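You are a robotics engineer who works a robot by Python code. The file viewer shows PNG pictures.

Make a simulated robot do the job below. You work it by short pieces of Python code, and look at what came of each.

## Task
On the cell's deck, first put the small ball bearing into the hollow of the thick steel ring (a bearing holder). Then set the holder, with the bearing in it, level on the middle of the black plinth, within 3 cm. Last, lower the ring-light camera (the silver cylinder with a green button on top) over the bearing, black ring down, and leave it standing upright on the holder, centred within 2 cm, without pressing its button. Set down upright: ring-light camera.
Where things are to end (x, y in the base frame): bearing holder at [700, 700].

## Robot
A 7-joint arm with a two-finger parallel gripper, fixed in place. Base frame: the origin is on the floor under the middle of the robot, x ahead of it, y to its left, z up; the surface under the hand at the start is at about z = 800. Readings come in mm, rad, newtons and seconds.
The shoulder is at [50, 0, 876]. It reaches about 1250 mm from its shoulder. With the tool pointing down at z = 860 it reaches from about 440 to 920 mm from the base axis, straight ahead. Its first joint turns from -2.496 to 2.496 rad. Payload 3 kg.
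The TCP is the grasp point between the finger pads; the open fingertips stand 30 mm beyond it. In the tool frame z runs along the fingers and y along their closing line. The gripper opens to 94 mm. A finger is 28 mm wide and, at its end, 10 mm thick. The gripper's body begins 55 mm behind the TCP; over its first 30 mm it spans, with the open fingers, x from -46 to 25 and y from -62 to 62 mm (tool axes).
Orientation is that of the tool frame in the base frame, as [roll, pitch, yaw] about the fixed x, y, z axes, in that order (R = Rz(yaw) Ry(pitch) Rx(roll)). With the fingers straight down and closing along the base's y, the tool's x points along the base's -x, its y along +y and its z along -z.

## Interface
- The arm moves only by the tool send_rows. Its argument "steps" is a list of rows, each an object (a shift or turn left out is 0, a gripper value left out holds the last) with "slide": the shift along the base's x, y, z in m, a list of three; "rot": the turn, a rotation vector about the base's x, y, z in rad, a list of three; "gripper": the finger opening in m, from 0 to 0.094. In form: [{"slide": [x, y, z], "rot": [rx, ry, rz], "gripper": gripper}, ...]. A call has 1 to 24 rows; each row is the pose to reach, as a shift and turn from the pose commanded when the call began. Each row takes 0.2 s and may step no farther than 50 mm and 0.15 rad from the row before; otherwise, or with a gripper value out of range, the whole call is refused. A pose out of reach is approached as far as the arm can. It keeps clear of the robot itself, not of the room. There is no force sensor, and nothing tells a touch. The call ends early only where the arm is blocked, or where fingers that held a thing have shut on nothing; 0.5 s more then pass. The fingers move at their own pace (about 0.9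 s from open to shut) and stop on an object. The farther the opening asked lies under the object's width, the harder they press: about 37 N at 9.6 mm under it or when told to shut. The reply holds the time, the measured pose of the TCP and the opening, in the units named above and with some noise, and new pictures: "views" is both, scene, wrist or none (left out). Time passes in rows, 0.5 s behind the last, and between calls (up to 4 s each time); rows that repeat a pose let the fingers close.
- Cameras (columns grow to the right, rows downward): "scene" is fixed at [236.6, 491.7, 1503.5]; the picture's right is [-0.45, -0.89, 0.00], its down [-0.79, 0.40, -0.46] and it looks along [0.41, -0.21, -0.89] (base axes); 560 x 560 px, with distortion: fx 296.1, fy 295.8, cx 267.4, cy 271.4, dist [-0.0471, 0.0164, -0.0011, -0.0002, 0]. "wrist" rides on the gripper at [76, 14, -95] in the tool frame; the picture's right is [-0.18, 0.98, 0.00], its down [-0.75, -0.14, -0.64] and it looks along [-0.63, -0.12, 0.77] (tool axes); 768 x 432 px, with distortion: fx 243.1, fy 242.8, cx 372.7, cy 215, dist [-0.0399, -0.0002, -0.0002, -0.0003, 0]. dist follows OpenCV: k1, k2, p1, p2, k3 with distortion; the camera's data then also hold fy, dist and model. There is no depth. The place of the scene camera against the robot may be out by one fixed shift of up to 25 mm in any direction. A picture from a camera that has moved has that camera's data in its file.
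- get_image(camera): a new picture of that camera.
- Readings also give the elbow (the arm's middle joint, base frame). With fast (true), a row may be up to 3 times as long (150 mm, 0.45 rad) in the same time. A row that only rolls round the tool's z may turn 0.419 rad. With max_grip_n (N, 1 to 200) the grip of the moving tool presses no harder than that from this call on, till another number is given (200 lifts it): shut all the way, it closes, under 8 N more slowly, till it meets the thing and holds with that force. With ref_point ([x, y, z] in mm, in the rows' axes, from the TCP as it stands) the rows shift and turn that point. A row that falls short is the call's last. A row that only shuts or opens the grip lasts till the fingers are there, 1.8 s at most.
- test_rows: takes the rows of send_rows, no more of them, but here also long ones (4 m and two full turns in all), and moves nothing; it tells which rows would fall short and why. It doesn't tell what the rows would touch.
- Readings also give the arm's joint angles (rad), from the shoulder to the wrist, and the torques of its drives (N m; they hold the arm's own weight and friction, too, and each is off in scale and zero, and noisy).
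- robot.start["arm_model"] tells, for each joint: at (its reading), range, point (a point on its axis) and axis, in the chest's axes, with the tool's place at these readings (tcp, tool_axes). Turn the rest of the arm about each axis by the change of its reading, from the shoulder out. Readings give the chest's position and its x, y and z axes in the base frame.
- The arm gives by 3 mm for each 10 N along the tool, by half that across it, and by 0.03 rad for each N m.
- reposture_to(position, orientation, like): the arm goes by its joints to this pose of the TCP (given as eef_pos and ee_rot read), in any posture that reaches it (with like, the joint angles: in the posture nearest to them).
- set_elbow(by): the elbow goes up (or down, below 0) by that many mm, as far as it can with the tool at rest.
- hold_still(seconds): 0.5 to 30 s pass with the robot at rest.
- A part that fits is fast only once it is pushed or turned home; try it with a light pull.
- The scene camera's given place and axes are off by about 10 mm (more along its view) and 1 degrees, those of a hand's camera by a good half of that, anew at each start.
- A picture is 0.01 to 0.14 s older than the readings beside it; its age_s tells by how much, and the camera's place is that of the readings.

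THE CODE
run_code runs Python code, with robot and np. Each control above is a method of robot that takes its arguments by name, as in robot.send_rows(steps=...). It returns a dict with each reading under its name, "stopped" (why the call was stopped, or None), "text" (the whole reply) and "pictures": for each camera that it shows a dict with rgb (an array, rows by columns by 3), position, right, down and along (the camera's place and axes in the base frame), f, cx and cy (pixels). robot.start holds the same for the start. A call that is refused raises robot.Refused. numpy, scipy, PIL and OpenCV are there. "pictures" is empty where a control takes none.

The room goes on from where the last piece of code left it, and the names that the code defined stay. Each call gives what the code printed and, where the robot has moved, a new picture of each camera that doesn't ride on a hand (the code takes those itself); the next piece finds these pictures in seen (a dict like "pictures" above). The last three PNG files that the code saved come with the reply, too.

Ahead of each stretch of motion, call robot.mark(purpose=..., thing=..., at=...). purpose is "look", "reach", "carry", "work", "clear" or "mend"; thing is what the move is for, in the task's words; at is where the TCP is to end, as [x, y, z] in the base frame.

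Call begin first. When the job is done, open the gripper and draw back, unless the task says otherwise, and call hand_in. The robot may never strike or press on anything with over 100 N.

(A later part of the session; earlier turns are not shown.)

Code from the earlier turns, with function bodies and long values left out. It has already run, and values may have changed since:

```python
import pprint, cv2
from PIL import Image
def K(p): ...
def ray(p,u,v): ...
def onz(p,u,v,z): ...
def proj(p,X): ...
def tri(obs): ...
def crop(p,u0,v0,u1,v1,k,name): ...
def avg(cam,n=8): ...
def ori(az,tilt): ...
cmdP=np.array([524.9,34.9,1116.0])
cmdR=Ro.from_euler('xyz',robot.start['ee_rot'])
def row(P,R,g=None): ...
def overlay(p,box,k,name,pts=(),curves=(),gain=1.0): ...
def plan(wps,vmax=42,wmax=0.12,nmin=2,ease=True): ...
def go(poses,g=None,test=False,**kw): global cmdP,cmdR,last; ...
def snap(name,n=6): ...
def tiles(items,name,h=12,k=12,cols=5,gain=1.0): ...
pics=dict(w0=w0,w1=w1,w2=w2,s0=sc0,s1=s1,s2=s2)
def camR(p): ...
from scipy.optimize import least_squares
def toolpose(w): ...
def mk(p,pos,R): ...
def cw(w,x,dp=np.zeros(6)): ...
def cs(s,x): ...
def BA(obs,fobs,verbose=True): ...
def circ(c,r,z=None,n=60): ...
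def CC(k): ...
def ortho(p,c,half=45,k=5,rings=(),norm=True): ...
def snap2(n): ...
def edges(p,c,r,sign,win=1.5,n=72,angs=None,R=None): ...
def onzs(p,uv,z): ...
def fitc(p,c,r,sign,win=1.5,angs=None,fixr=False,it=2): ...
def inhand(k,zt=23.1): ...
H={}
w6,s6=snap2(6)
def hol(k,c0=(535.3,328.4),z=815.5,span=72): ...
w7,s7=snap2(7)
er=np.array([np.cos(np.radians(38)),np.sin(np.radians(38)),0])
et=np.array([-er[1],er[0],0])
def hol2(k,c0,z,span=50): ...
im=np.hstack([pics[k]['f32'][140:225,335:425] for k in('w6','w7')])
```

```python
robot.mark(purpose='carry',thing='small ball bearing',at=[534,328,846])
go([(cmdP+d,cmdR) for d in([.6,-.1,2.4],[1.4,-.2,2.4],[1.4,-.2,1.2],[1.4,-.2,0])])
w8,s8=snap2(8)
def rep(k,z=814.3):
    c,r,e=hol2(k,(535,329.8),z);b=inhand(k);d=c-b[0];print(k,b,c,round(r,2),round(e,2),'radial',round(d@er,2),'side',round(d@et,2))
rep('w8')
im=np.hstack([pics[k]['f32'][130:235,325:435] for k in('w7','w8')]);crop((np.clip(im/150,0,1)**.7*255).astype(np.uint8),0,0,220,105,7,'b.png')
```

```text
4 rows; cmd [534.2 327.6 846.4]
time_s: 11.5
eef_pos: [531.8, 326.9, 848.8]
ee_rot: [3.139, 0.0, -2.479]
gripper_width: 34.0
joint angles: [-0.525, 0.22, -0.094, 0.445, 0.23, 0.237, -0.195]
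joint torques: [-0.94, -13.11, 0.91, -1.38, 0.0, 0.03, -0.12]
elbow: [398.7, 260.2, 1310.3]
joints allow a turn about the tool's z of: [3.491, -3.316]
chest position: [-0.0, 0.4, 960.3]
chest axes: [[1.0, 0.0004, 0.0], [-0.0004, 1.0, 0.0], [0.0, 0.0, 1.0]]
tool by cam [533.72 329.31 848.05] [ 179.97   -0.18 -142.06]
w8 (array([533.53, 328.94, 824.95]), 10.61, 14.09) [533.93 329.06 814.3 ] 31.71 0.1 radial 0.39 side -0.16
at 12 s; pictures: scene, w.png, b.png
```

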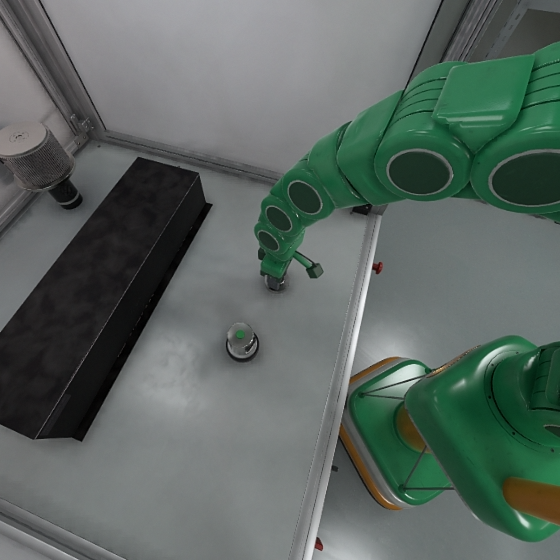

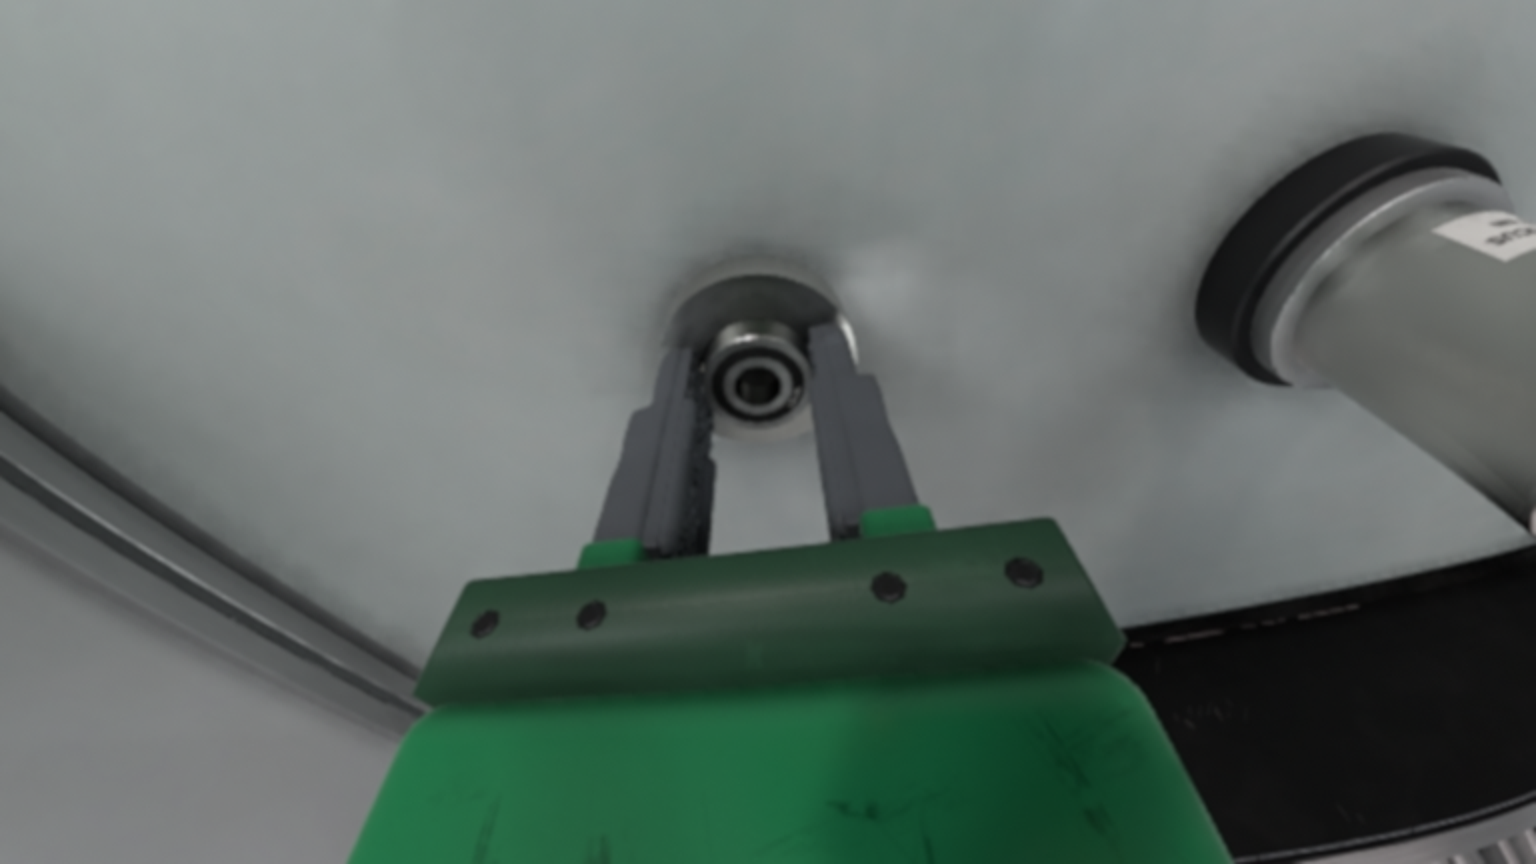

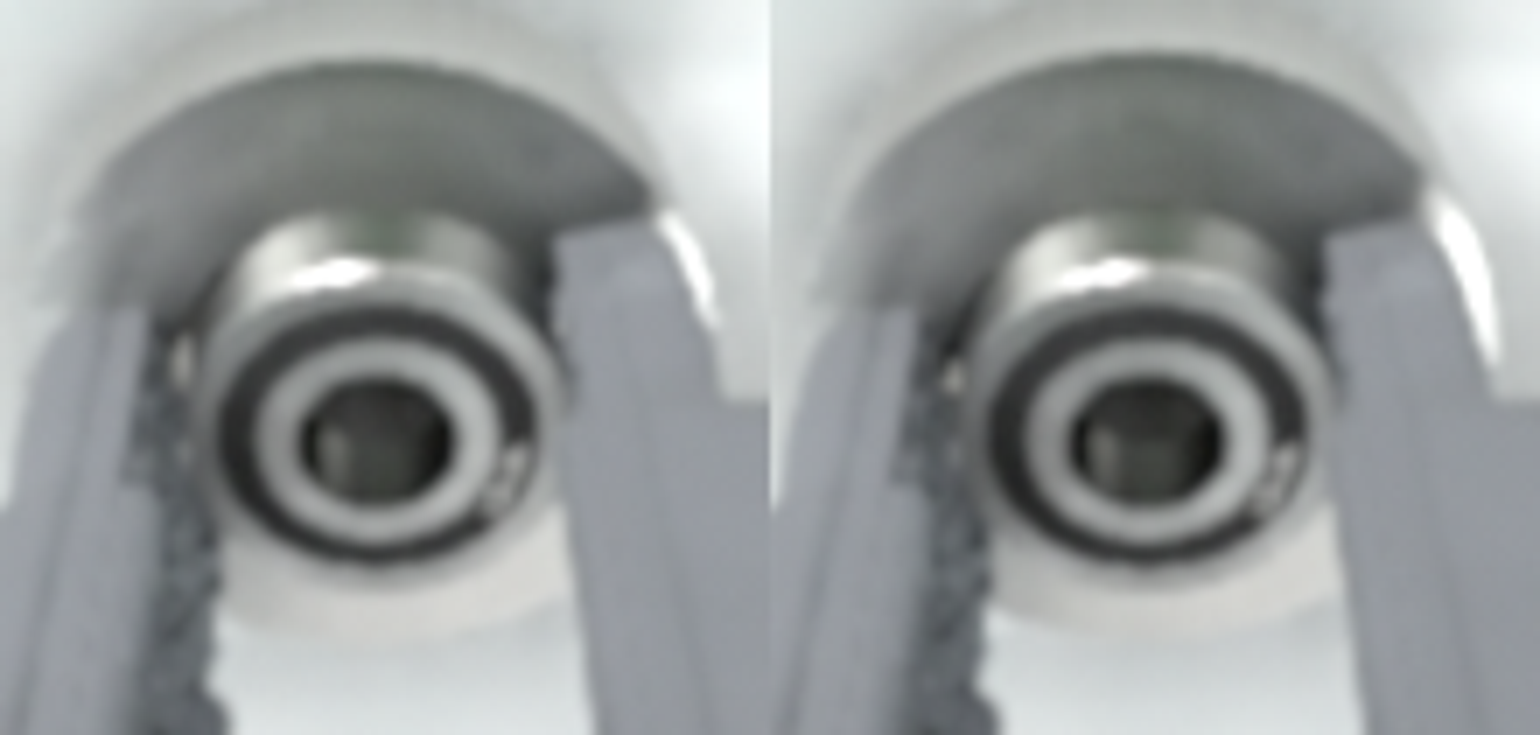

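```python
def polar(k,c,r0=10,r1=38,a0=100,a1=340,ka=6,kr=12,top=150):
    p=CC(k);a=np.radians(np.arange(a0,a1,1/ka));r=np.arange(r0,r1,1/kr);aa,rr=np.meshgrid(a,r)
    uv=proj(p,np.c_[c[0]+(rr*np.cos(aa)).ravel(),c[1]+(rr*np.sin(aa)).ravel(),np.full(aa.size,c[2])]).astype(np.float32).reshape(*aa.shape,2)
    im=cv2.remap(p['f32'].astype(np.float32),uv[...,0],uv[...,1],cv2.INTER_CUBIC);im=np.ascontiguousarray((np.clip((im-15)/top,0,1)**.7*255).astype(np.uint8))
    for q in(17,18,19,32): im[int((q-r0)*kr),::12]=(255,0,0)
    for q in range(a0,a1,20): cv2.putText(im,str(q),((q-a0)*ka,12),0,.4,(255,255,0),1)
    return im
Image.fromarray(np.vstack([polar('w5',H['w5'][0])]+[polar(k,hol2(k,(535,329.8),z)[0]) for k,z in(('w6',814.5),('w7',813.5),('w8',813.5))])).save('a.png')
Image.fromarray(np.vstack([polar(k,H[k][0],a0=-60,a1=300,ka=4,top=240) for k in('w0','w1','s0')]+[polar('w2',[591.85,483.82,810],a0=-60,a1=300,ka=4,top=240)])).save('b.png')
```

```text
at 12 s; pictures: a.png, b.png
```

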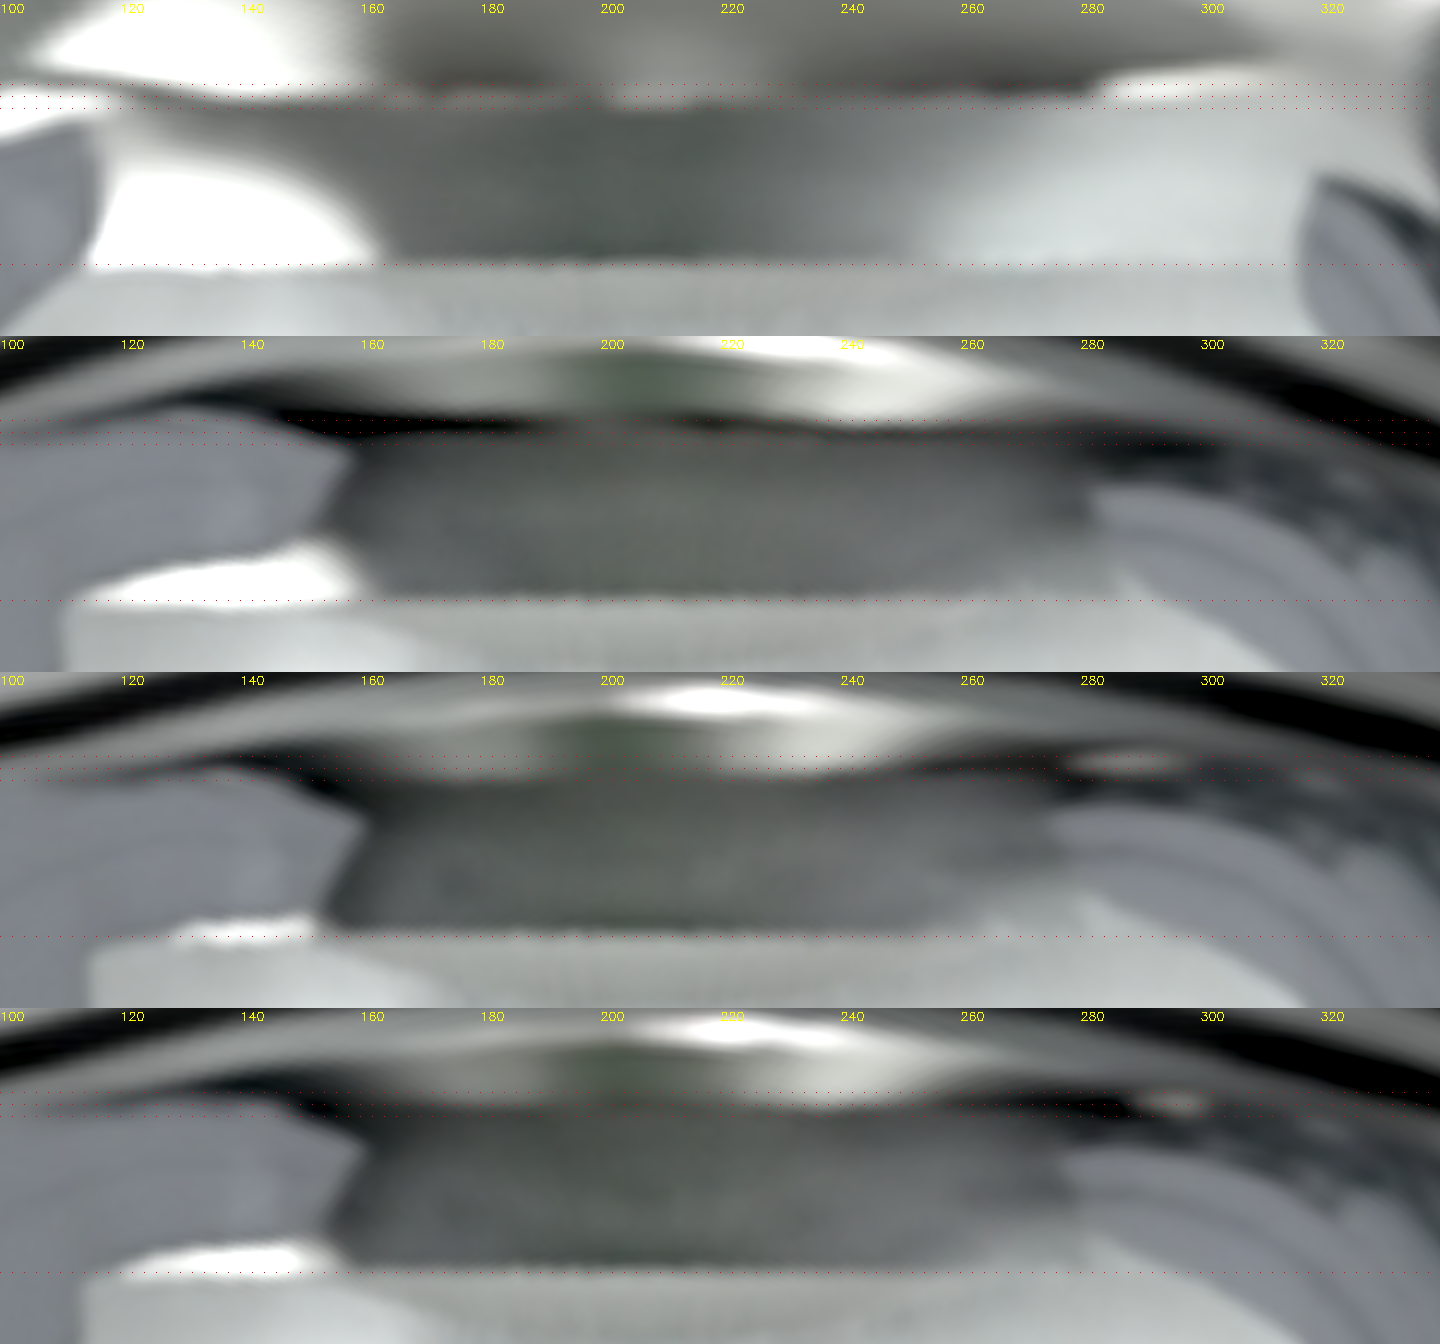

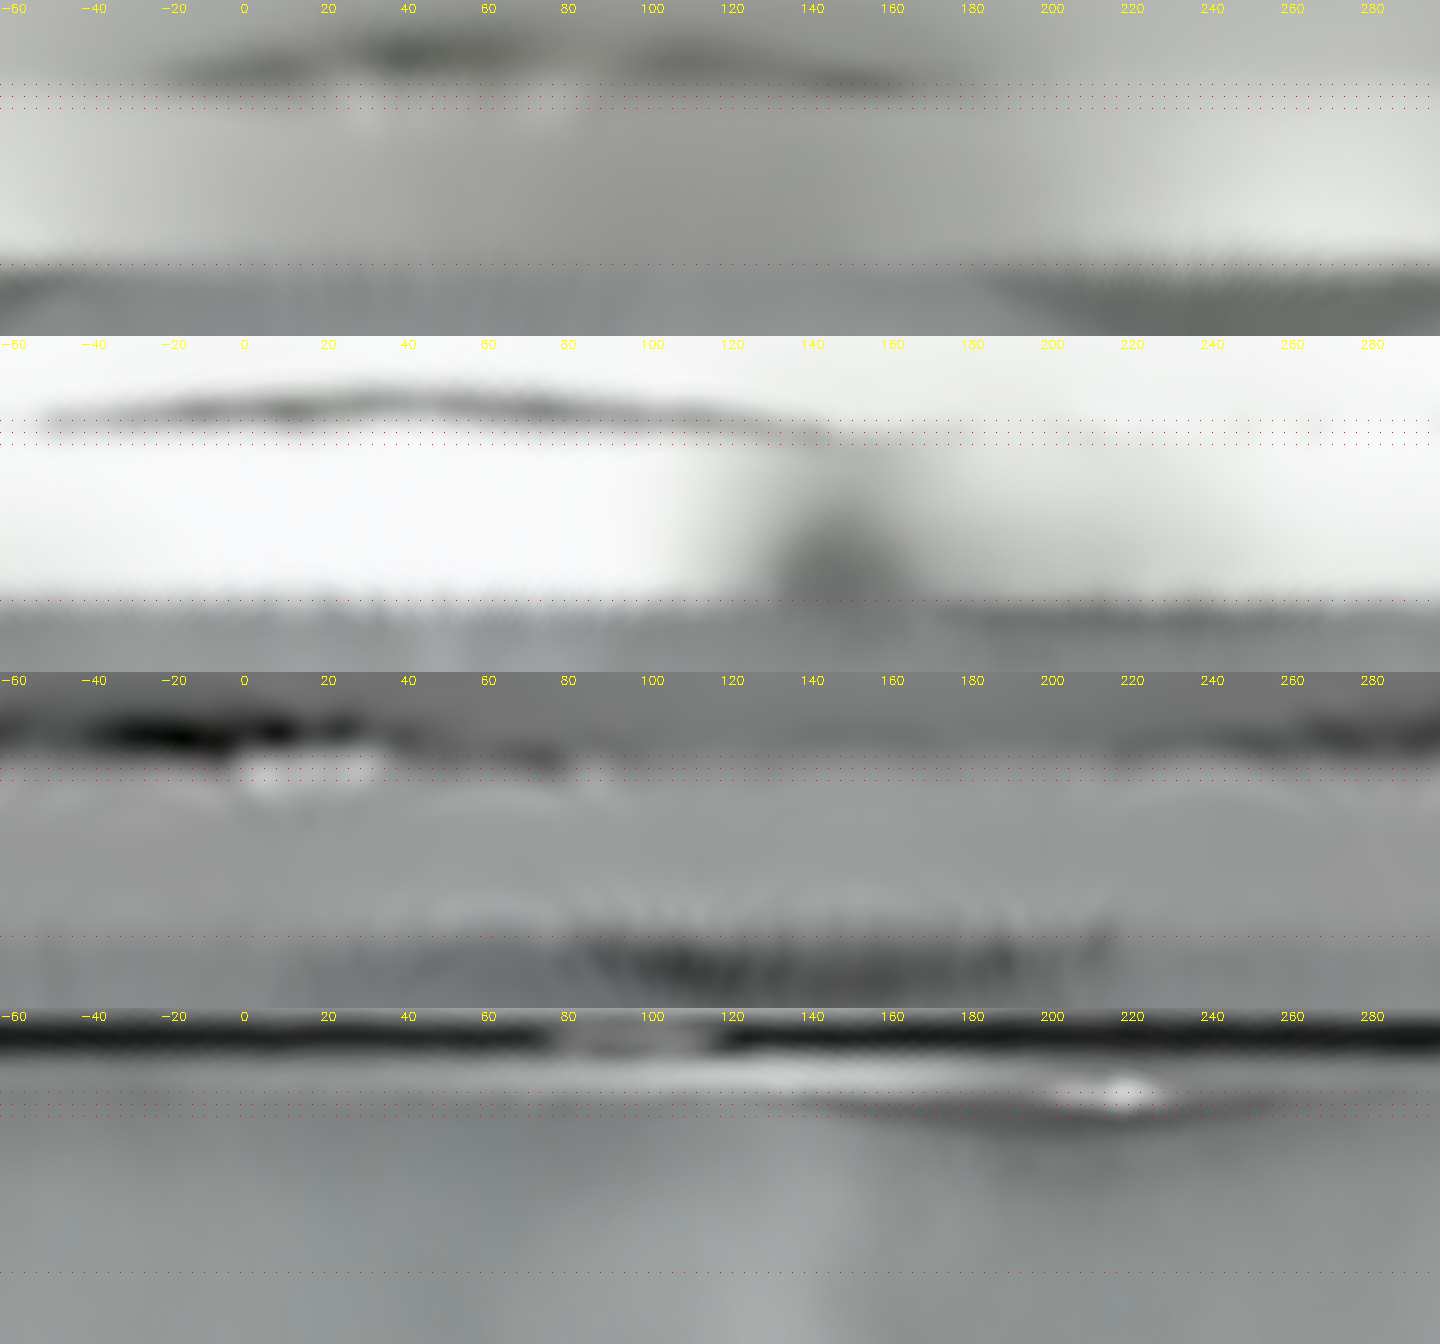

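```python
robot.mark(purpose='carry',thing='small ball bearing',at=[535,328,846])
go([(cmdP+d,cmdR) for d in([.5,.25,1.2],[1.0,.5,1.2],[1.0,.5,0])])
w9,s9=snap2(9)
rep('w9')
im=np.hstack([pics[k]['f32'][130:235,325:435] for k in('w8','w9')]);crop((np.clip(im/150,0,1)**.7*255).astype(np.uint8),0,0,220,105,7,'b.png')
Image.fromarray(np.vstack([polar(k,hol2(k,(535,329.8),z)[0]) for k,z in(('w8',813.5),('w9',813.5))])).save('a.png')
```

```text
3 rows; cmd [535.2 328.1 846.4]
time_s: 12.4
eef_pos: [534.4, 329.4, 848.6]
ee_rot: [3.139, 0.0, -2.479]
gripper_width: 34.0
joint angles: [-0.525, 0.22, -0.094, 0.443, 0.23, 0.237, -0.197]
joint torques: [-1.19, -10.41, 0.27, -0.48, 0.03, -0.41, -0.07]
elbow: [395.9, 258.6, 1308.9]
joints allow a turn about the tool's z of: [3.491, -3.316]
chest position: [-0.0, 0.4, 960.3]
chest axes: [[1.0, 0.0004, 0.0], [-0.0004, 1.0, 0.0], [0.0, 0.0, 1.0]]
tool by cam [534.51 329.92 848.41] [ 179.89   -0.19 -142.04]
w9 (array([534.32, 329.59, 825.31]), 10.6, 14.09) [534.7  329.62 814.3 ] 31.74 0.07 radial 0.32 side -0.21
at 12 s; pictures: scene, w.png, b.png, a.png
```

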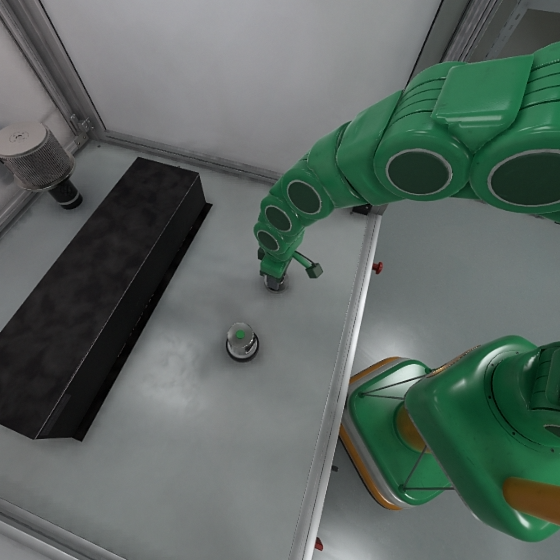

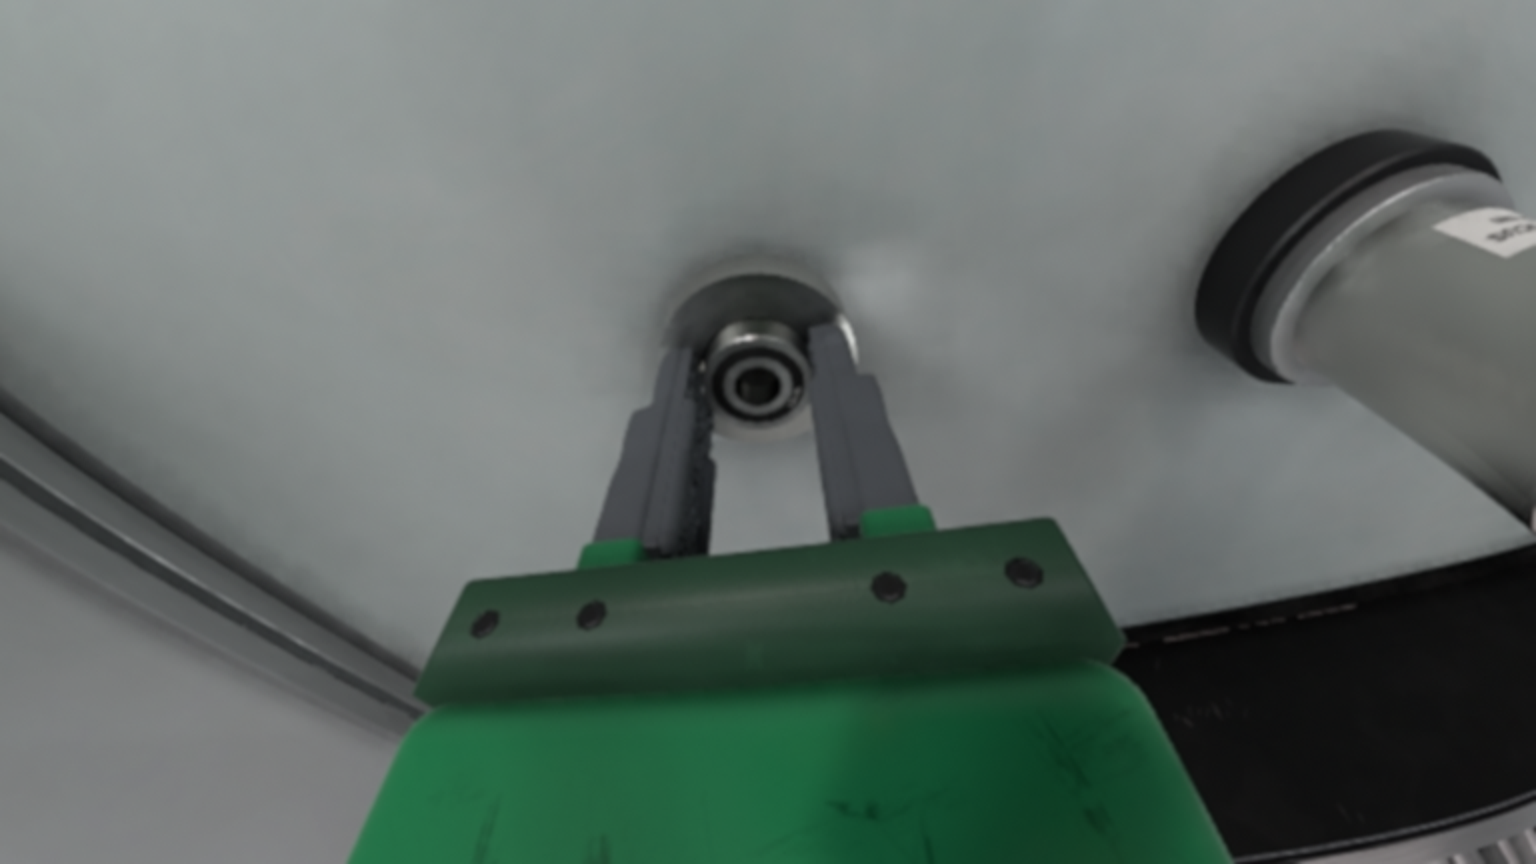

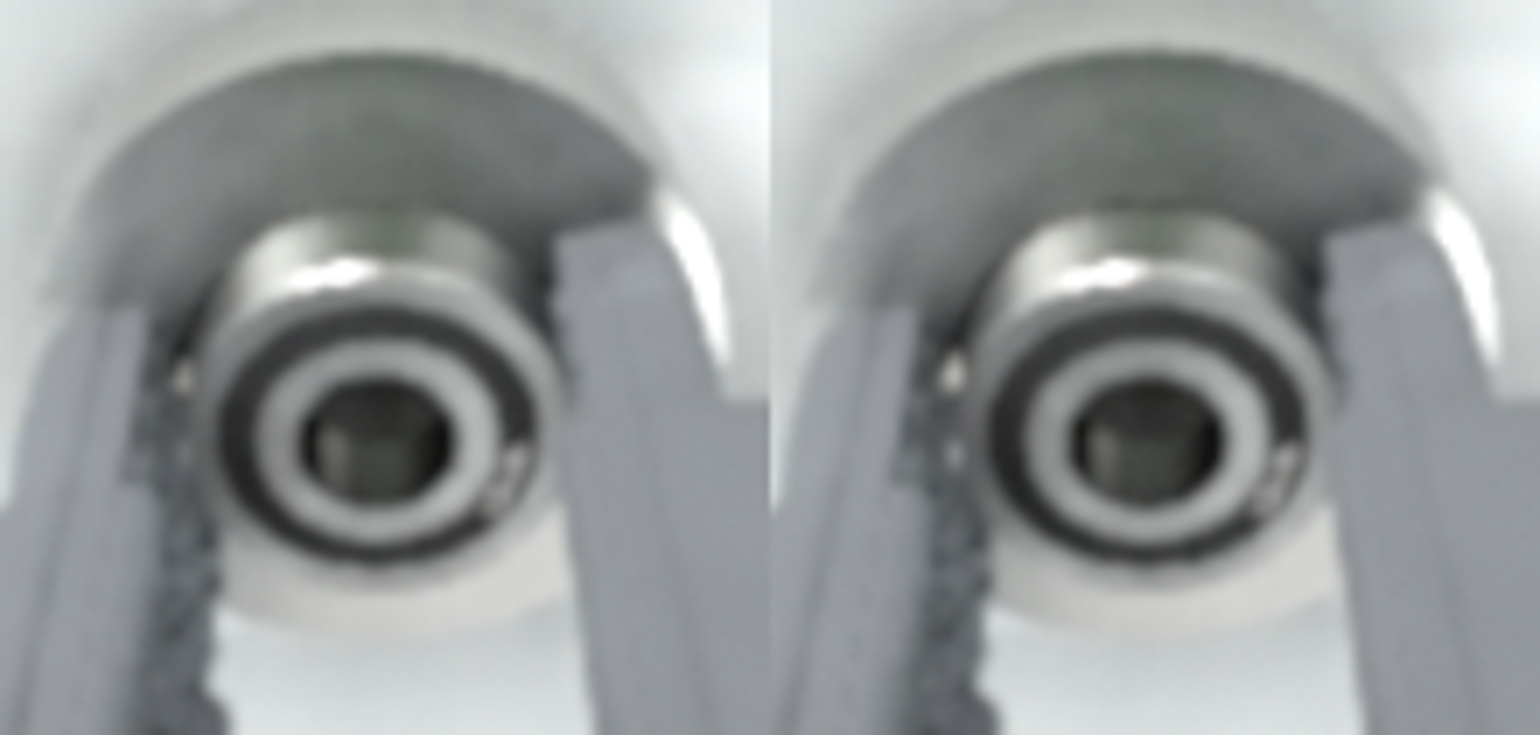

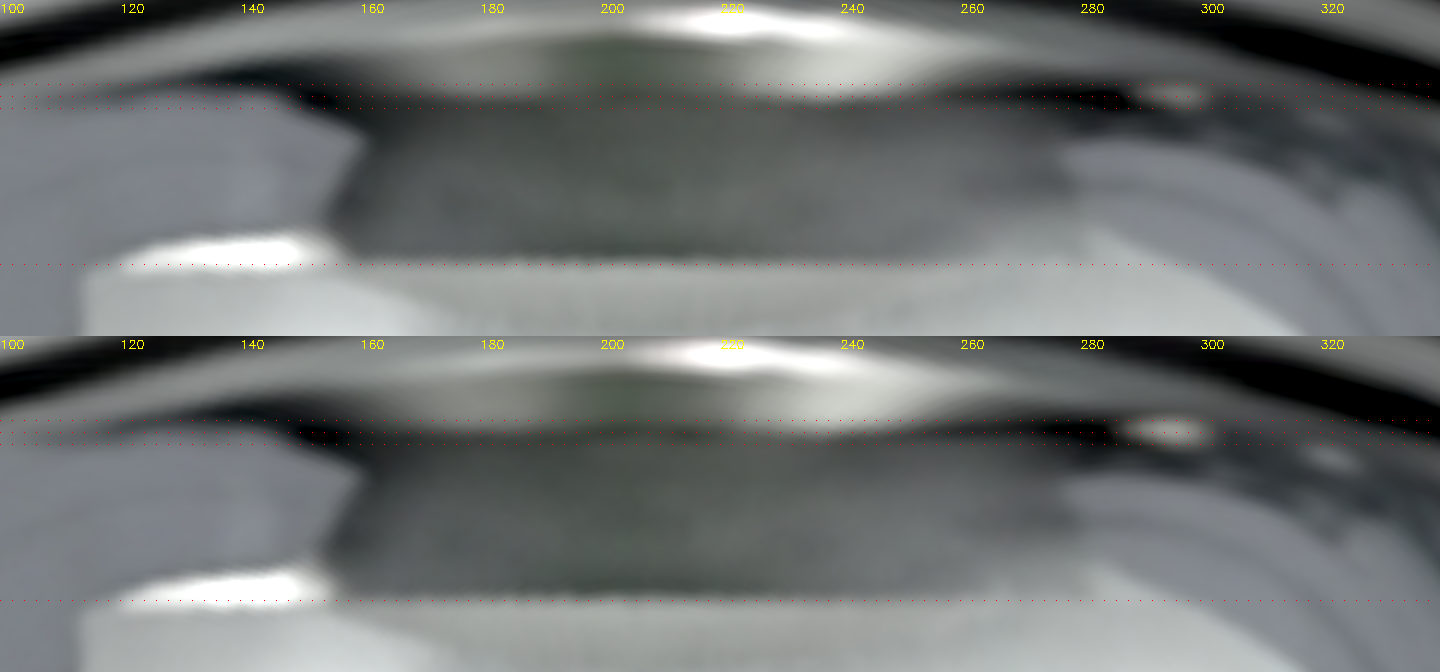

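```python
robot.mark(purpose='work',thing='small ball bearing',at=[537,329,845])
B0=cmdP+[0,0,-34]
def bp(dr,dz,t):
    R=ori(38,-t);return (B0+dr*er+[0,0,dz]-R.apply([0,0,34]),R)
go([bp(*a) for a in[(-.4,3.6,1),(-1,3.6,4),(.2,3.2,4),(1.2,2.8,4),(1.6,2,2),(1.9,.5,0),(1.9,-1.5,0)]])
w10,s10=snap2(10)
im=np.hstack([pics[k]['f32'][130:235,325:435] for k in('w9','w10')]);crop((np.clip(im/150,0,1)**.7*255).astype(np.uint8),0,0,220,105,7,'b.png')
print(inhand('w10'),hol2('w10',(536,330.5),814.3))
```

```text
7 rows; cmd [536.7  329.27 844.9 ]
time_s: 14.1
eef_pos: [536.4, 329.1, 847.1]
ee_rot: [-3.14, 0.0, -2.479]
gripper_width: 34.0
joint angles: [-0.522, 0.222, -0.096, 0.442, 0.23, 0.237, -0.194]
joint torques: [-0.04, -8.16, 0.49, 0.95, -0.08, -1.37, -0.04]
elbow: [399.8, 261.3, 1309.6]
joints allow a turn about the tool's z of: [3.491, -3.316]
chest position: [-0.0, 0.4, 960.3]
chest axes: [[1.0, 0.0004, 0.0], [-0.0004, 1.0, 0.0], [0.0, 0.0, 1.0]]
tool by cam [537.3  331.31 848.04] [-179.93   -0.13 -142.07]
(array([537.31, 331.04, 824.94]), 10.77, 14.28) (array([535.08, 330.69, 814.3 ]), np.float64(31.824574965094385), np.float64(0.0534135329044112))
at 14 s; pictures: scene, w.png, b.png
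```

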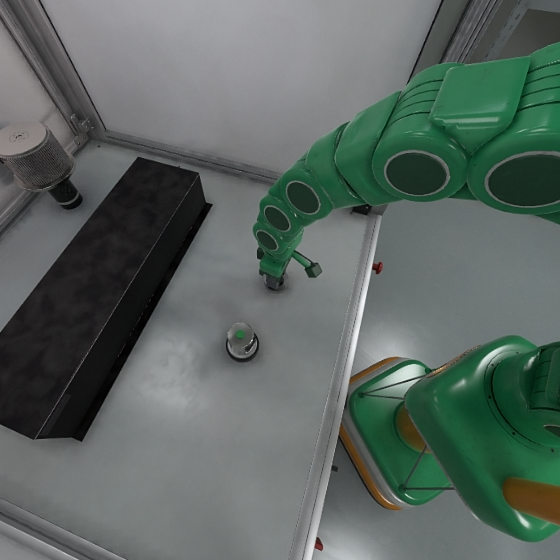

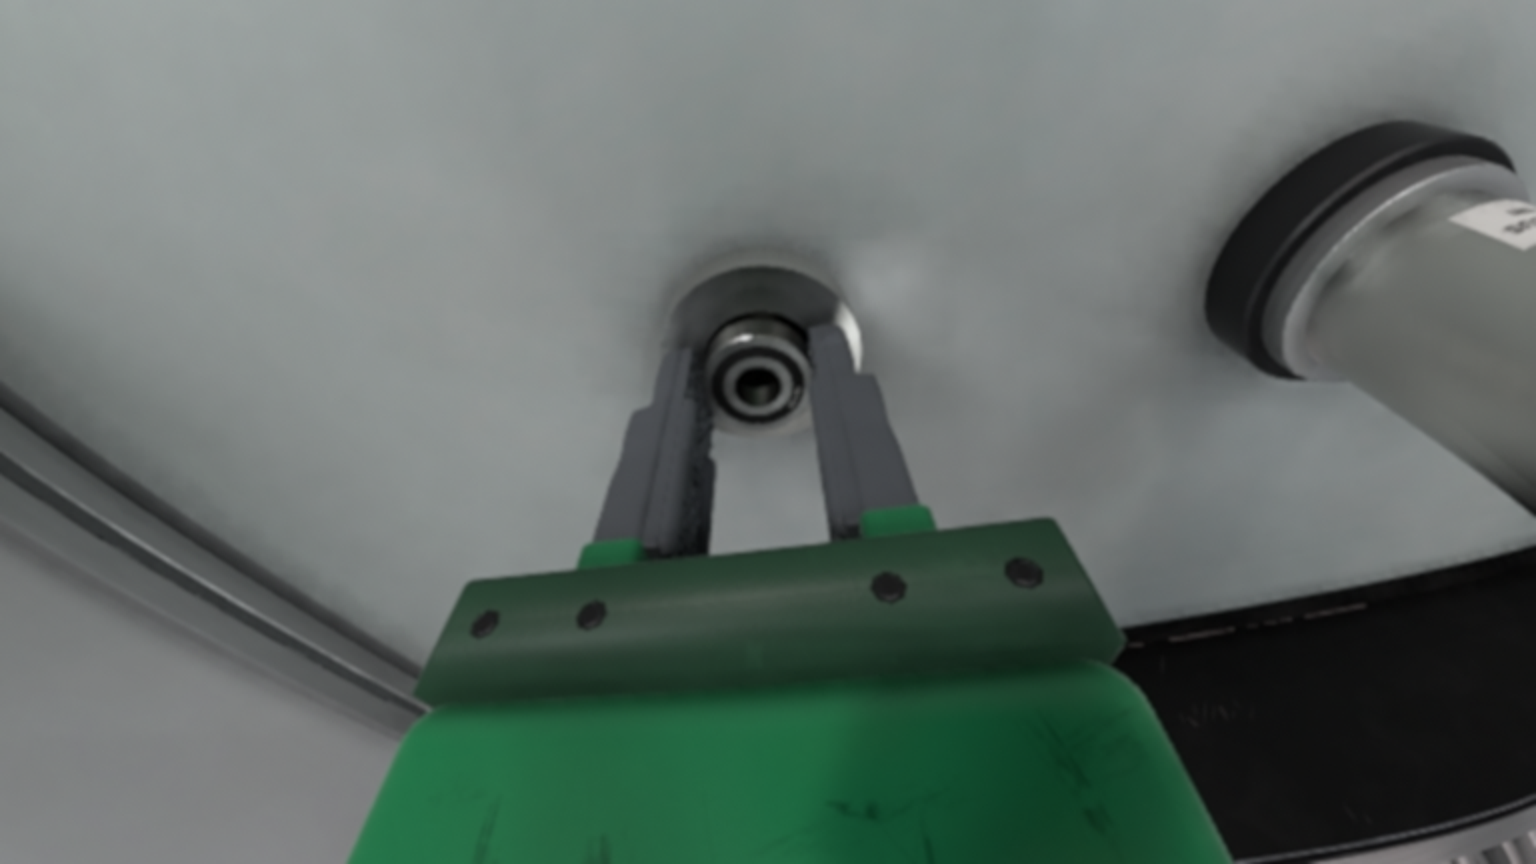

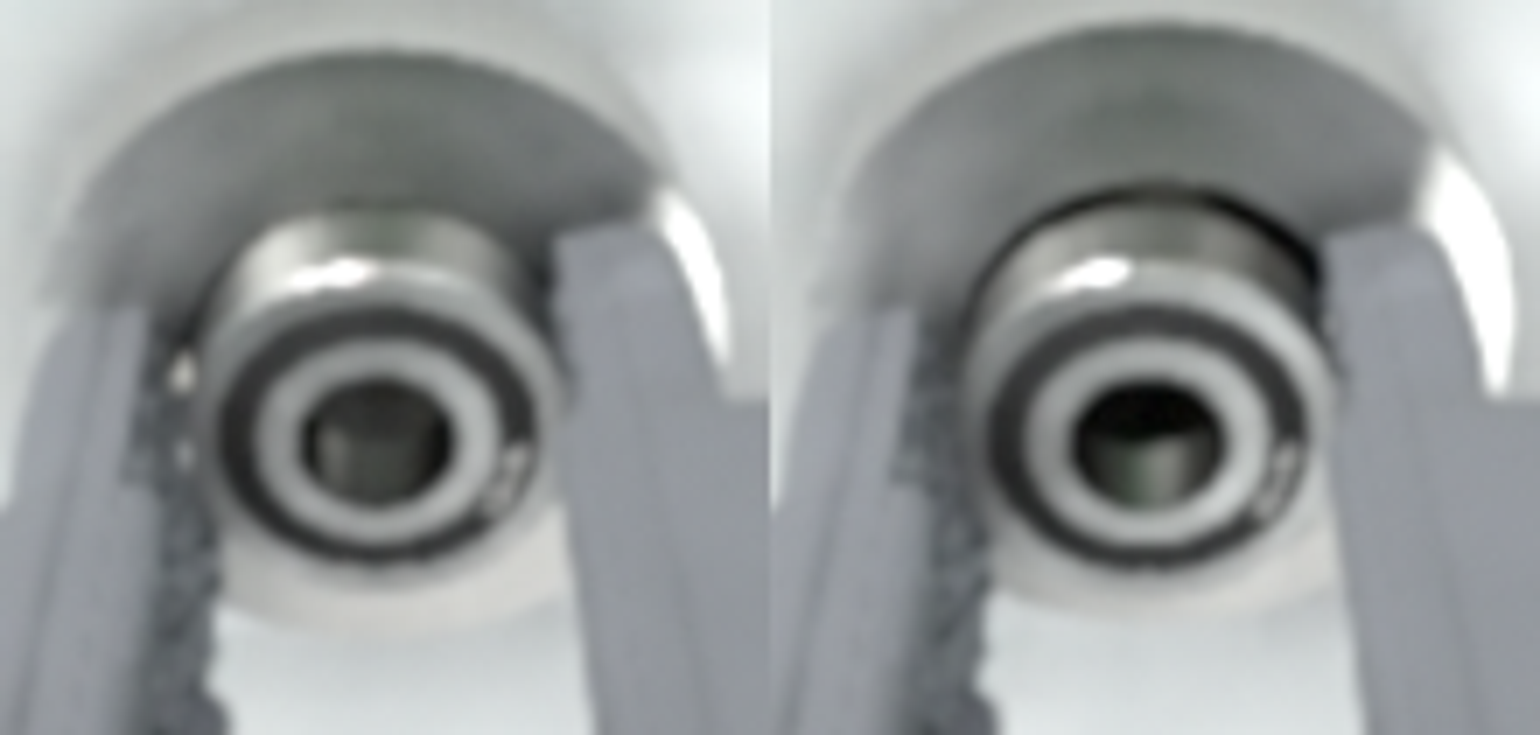

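```python
def bear3d(k,c0=None):
    p=CC(k);c=inhand(k)[0] if c0 is None else np.array(c0,float)
    E1=edges(p,c,10.7,-1,1.5);E2=edges(p,c,14.15,1,1.5)
    D=[np.array([ray(p,u,v)[1] for u,v in E[:,:2]]) for E in(E1,E2)];o=p['position']
    def res(x):
        n=np.array([0,0,1])+x[3]*er+x[4]*et;r=[]
        for d,rr in zip(D,(10.63-x[5],14.09+x[5])):
            Q=o+d*(((x[:3]-o)@n)/(d@n))[:,None];r.append(np.linalg.norm(Q-x[:3],axis=1)-rr)
        return np.concatenate(r)
    s=least_squares(res,np.r_[c,0,0,0],loss='soft_l1',f_scale=.1);P,R=toolpose(pics[k])
    return s.x[:3],R.inv().apply(s.x[:3]-P),np.degrees(s.x[3:5])
for k in('w4','w5','w6','w7','w8','w9','w10'):print(k,bear3d(k))
im=np.vstack([np.hstack([pics[k]['f32'][145:220,340:420] for k in ks]) for ks in(('w4','w5','w6'),('w7','w9','w10'))]);crop((np.clip((im-10)/140,0,1)**.8*255).astype(np.uint8),0,0,240,150,7,'b.png')
np.set_printoptions(linewidth=220)
for u in(364,378,392):
    print('u',u,np.arange(150,178))
    for k in('w4','w5','w6','w7','w9','w10'):print(k.ljust(5),pics[k]['f32'][150:178,u-1:u+2].mean((1,2)).round().astype(int))
```

```text
w4 (array([593.43, 482.08, 810.2 ]), array([ 0.44, -0.21, 22.95]), array([ 0.19, -0.16]))
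w5 (array([537.69, 330.68, 849.25]), array([ 0.42, -0.17, 22.98]), array([-0.02, -0.09]))
w6 (array([535.02, 329.27, 828.38]), array([ 0.33, -0.18, 23.11]), array([ 0.03, -0.04]))
w7 (array([534.01, 329.61, 825.6 ]), array([ 0.44, -0.16, 22.92]), array([ 0.27, -0.23]))
w8 (array([533.46, 328.91, 825.07]), array([ 0.38, -0.17, 22.98]), array([ 0.16, -0.33]))
w9 (array([534.19, 329.52, 825.53]), array([ 0.42, -0.17, 22.88]), array([ 0.25, -0.76]))
w10 (array([537.01, 330.86, 825.38]), array([ 0.45, -0.15, 22.67]), array([-1.67,  0.14]))
u 364 [150 151 152 153 154 155 156 157 158 159 160 161 162 163 164 165 166 167 168 169 170 171 172 173 174 175 176 177]
w4    [104 104 103 102 100  98  95  92  88  85  84  80  77  72  70  70  70  70  70  77  91 101  94  75  61  55  48  37]
w5    [ 56  57  59  62  64  66  68  69  71  73  75  79  90 103 112 116 116 115 114 117 122 118 100  76  61  55  49  39]
w6    [ 57  55  54  52  50  49  47  46  45  43  38  45  76 112 135 143 144 143 143 145 144 131 106  79  65  59  53  42]
w7    [ 57  57  56  55  53  52  50  49  48  47  46  52  71  96 115 124 127 127 126 129 131 123 102  77  62  58  51  40]
w9    [ 53  52  51  50  49  48  47  47  47  46  46  51  69  93 112 121 124 124 125 127 129 122 102  75  58  53  46  37]
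w10   [ 50  51  51  51  51  51  51  50  46  37  23  18  34  59  77  85  88  88  88  96 107 106  90  69  59  56  50  40]
u 378 [150 151 152 153 154 155 156 157 158 159 160 161 162 163 164 165 166 167 168 169 170 171 172 173 174 175 176 177]
w4    [101 100  98  96  94  91  88  86  83  78  72  70  70  71  70  71  82 112 128 110  80  65  54  38  25  20  20  25]
w5    [ 63  63  62  62  61  61  62  62  62  61  60  58  58  59  58  58  69  97 114 101  82  73  63  44  27  21  22  28]
w6    [ 53  50  48  48  47  47  45  39  34  38  46  50  51  51  50  51  65  99 120 104  81  72  62  44  27  21  22  29]
w7    [ 49  49  49  47  46  44  44  43  43  42  43  44  45  46  46  46  61  95 117 105  82  69  58  42  26  20  21  27]
w9    [ 45  44  43  42  42  42  42  41  38  36  41  46  47  48  47  47  61  94 116 105  81  66  55  40  26  20  20  23]
w10   [45 46 48 48 46 38 27 19 20 29 41 47 49 50 49 49 54 73 88 87 84 81 67 42 24 22 24 31]
u 392 [150 151 152 153 154 155 156 157 158 159 160 161 162 163 164 165 166 167 168 169 170 171 172 173 174 175 176 177]
w4    [101 100  97  95  93  90  87  82  78  75  74  73  71  70  70  70  71  71  72  76  80  79  74  68  65  58  46  32]
w5    [ 93 108 123 135 145 154 161 167 173 176 176 166 140 105  79  71  71  71  72  78  87  92  92  91  89  80  61  39]
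w6    [51 49 47 45 44 43 42 39 33 23 18 31 53 72 80 80 79 79 79 84 89 92 90 88 86 77 60 39]
w7    [50 49 48 46 45 43 42 40 39 38 37 41 53 65 71 72 72 72 73 78 86 89 87 86 84 76 60 40]
w9    [47 46 45 44 43 41 40 40 39 38 36 38 49 63 70 72 71 71 72 76 82 84 81 79 77 70 55 37]
w10   [ 49  50  50  50  51  51  48  40  26  11   4  11  26  38  45  46  45  45  47  57  75  89  96 100  98  86  64  41]
at 14 s; pictures: b.png
```

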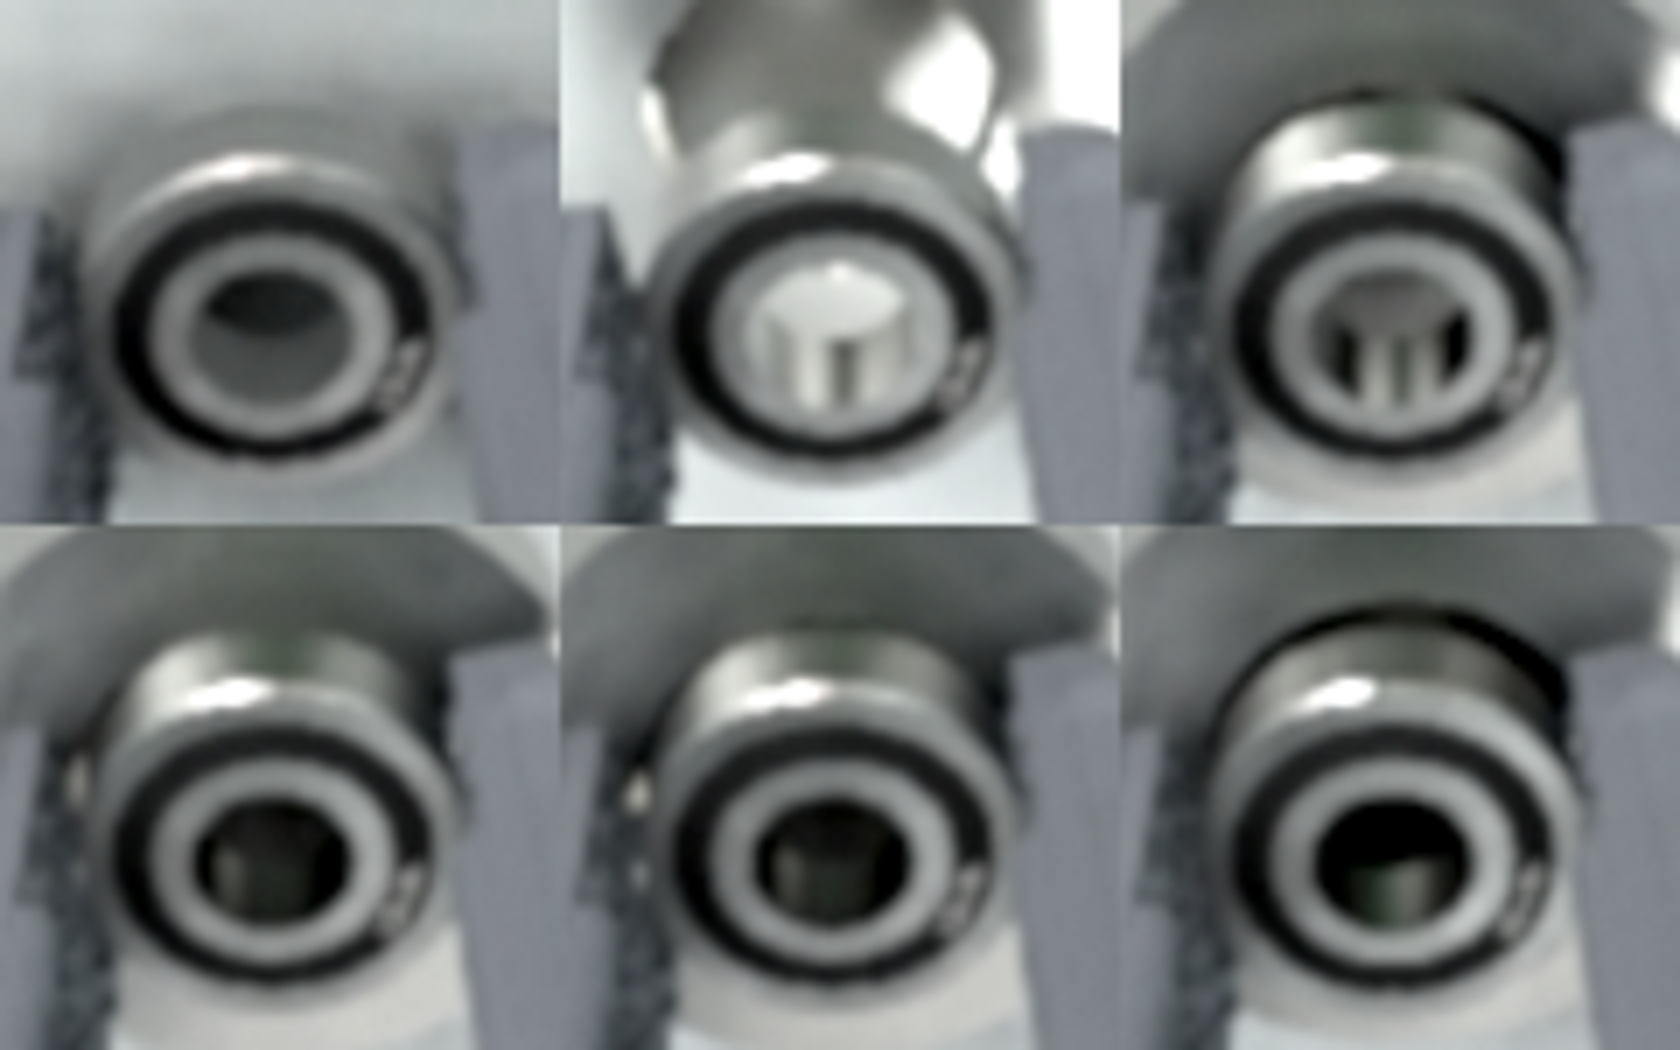

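```python
robot.mark(purpose='work',thing='small ball bearing',at=[532,326,849])
B0=cmdP+[0,0,-33.7]
def bp(dr,ds,dz,t):
    R=ori(38,t);return (B0+dr*er+ds*et+[0,0,dz]-R.apply([0,0,33.7]),R)
go([bp(*a) for a in[(0,.3,3.8,1),(.3,1,4,5),(-1,1,3.9,5),(-2,1,3.7,5),(-2.8,1,3.5,5)]])
w11,s11=snap2(11)
def rep(k,prev,c0):
    p=CC(k);P,R=toolpose(pics[k]);b,bt,tl=bear3d(k,P+R.apply([.45,-.15,22.7]));n=np.array([0,0,1])+np.radians(tl[0])*er+np.radians(tl[1])*et
    c,r,e=hol2(k,c0,814.3);d=b-11*n-c
    print(k,'bearing',b,bt,'tilt',tl,'holder',c,round(r,2),round(e,2),'bottom off: radial',round(d@er,2),'side',round(d@et,2),'z',round(d[2],2))
    im=np.hstack([pics[j]['f32'][125:235,325:435] for j in(prev,k)]);crop((np.clip(im/150,0,1)**.7*255).astype(np.uint8),0,0,220,110,7,'b.png')
    Image.fromarray(polar(k,c)).save('a.png')
rep('w11','w10',(534.5,330.2))
```

```text
5 rows; cmd [531.56 326.53 848.27]
time_s: 15.5
eef_pos: [531.4, 326.7, 849.2]
ee_rot: [3.139, 0.088, -2.48]
gripper_width: 34.0
joint angles: [-0.546, 0.204, -0.07, 0.475, 0.23, 0.183, -0.222]
joint torques: [-0.25, -18.57, 0.52, -2.79, -0.19, 0.16, -0.07]
elbow: [388.4, 246.5, 1315.3]
joints allow a turn about the tool's z of: [3.665, -3.491]
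chest position: [0.1, 0.5, 960.3]
chest axes: [[1.0, 0.0004, -0.0001], [-0.0004, 1.0, -0.0001], [0.0001, 0.0001, 1.0]]
tool by cam [531.7  327.04 848.78] [-180.      4.99 -142.07]
w11 bearing [532.57 327.59 826.71] [ 0.9  -0.09 22.07] tilt [-5.77  0.31] holder [534.19 328.72 814.3 ] 31.84 0.1 bottom off: radial -0.86 side 0.05 z 1.41
at 15 s; pictures: scene, w.png, b.png, a.png
```

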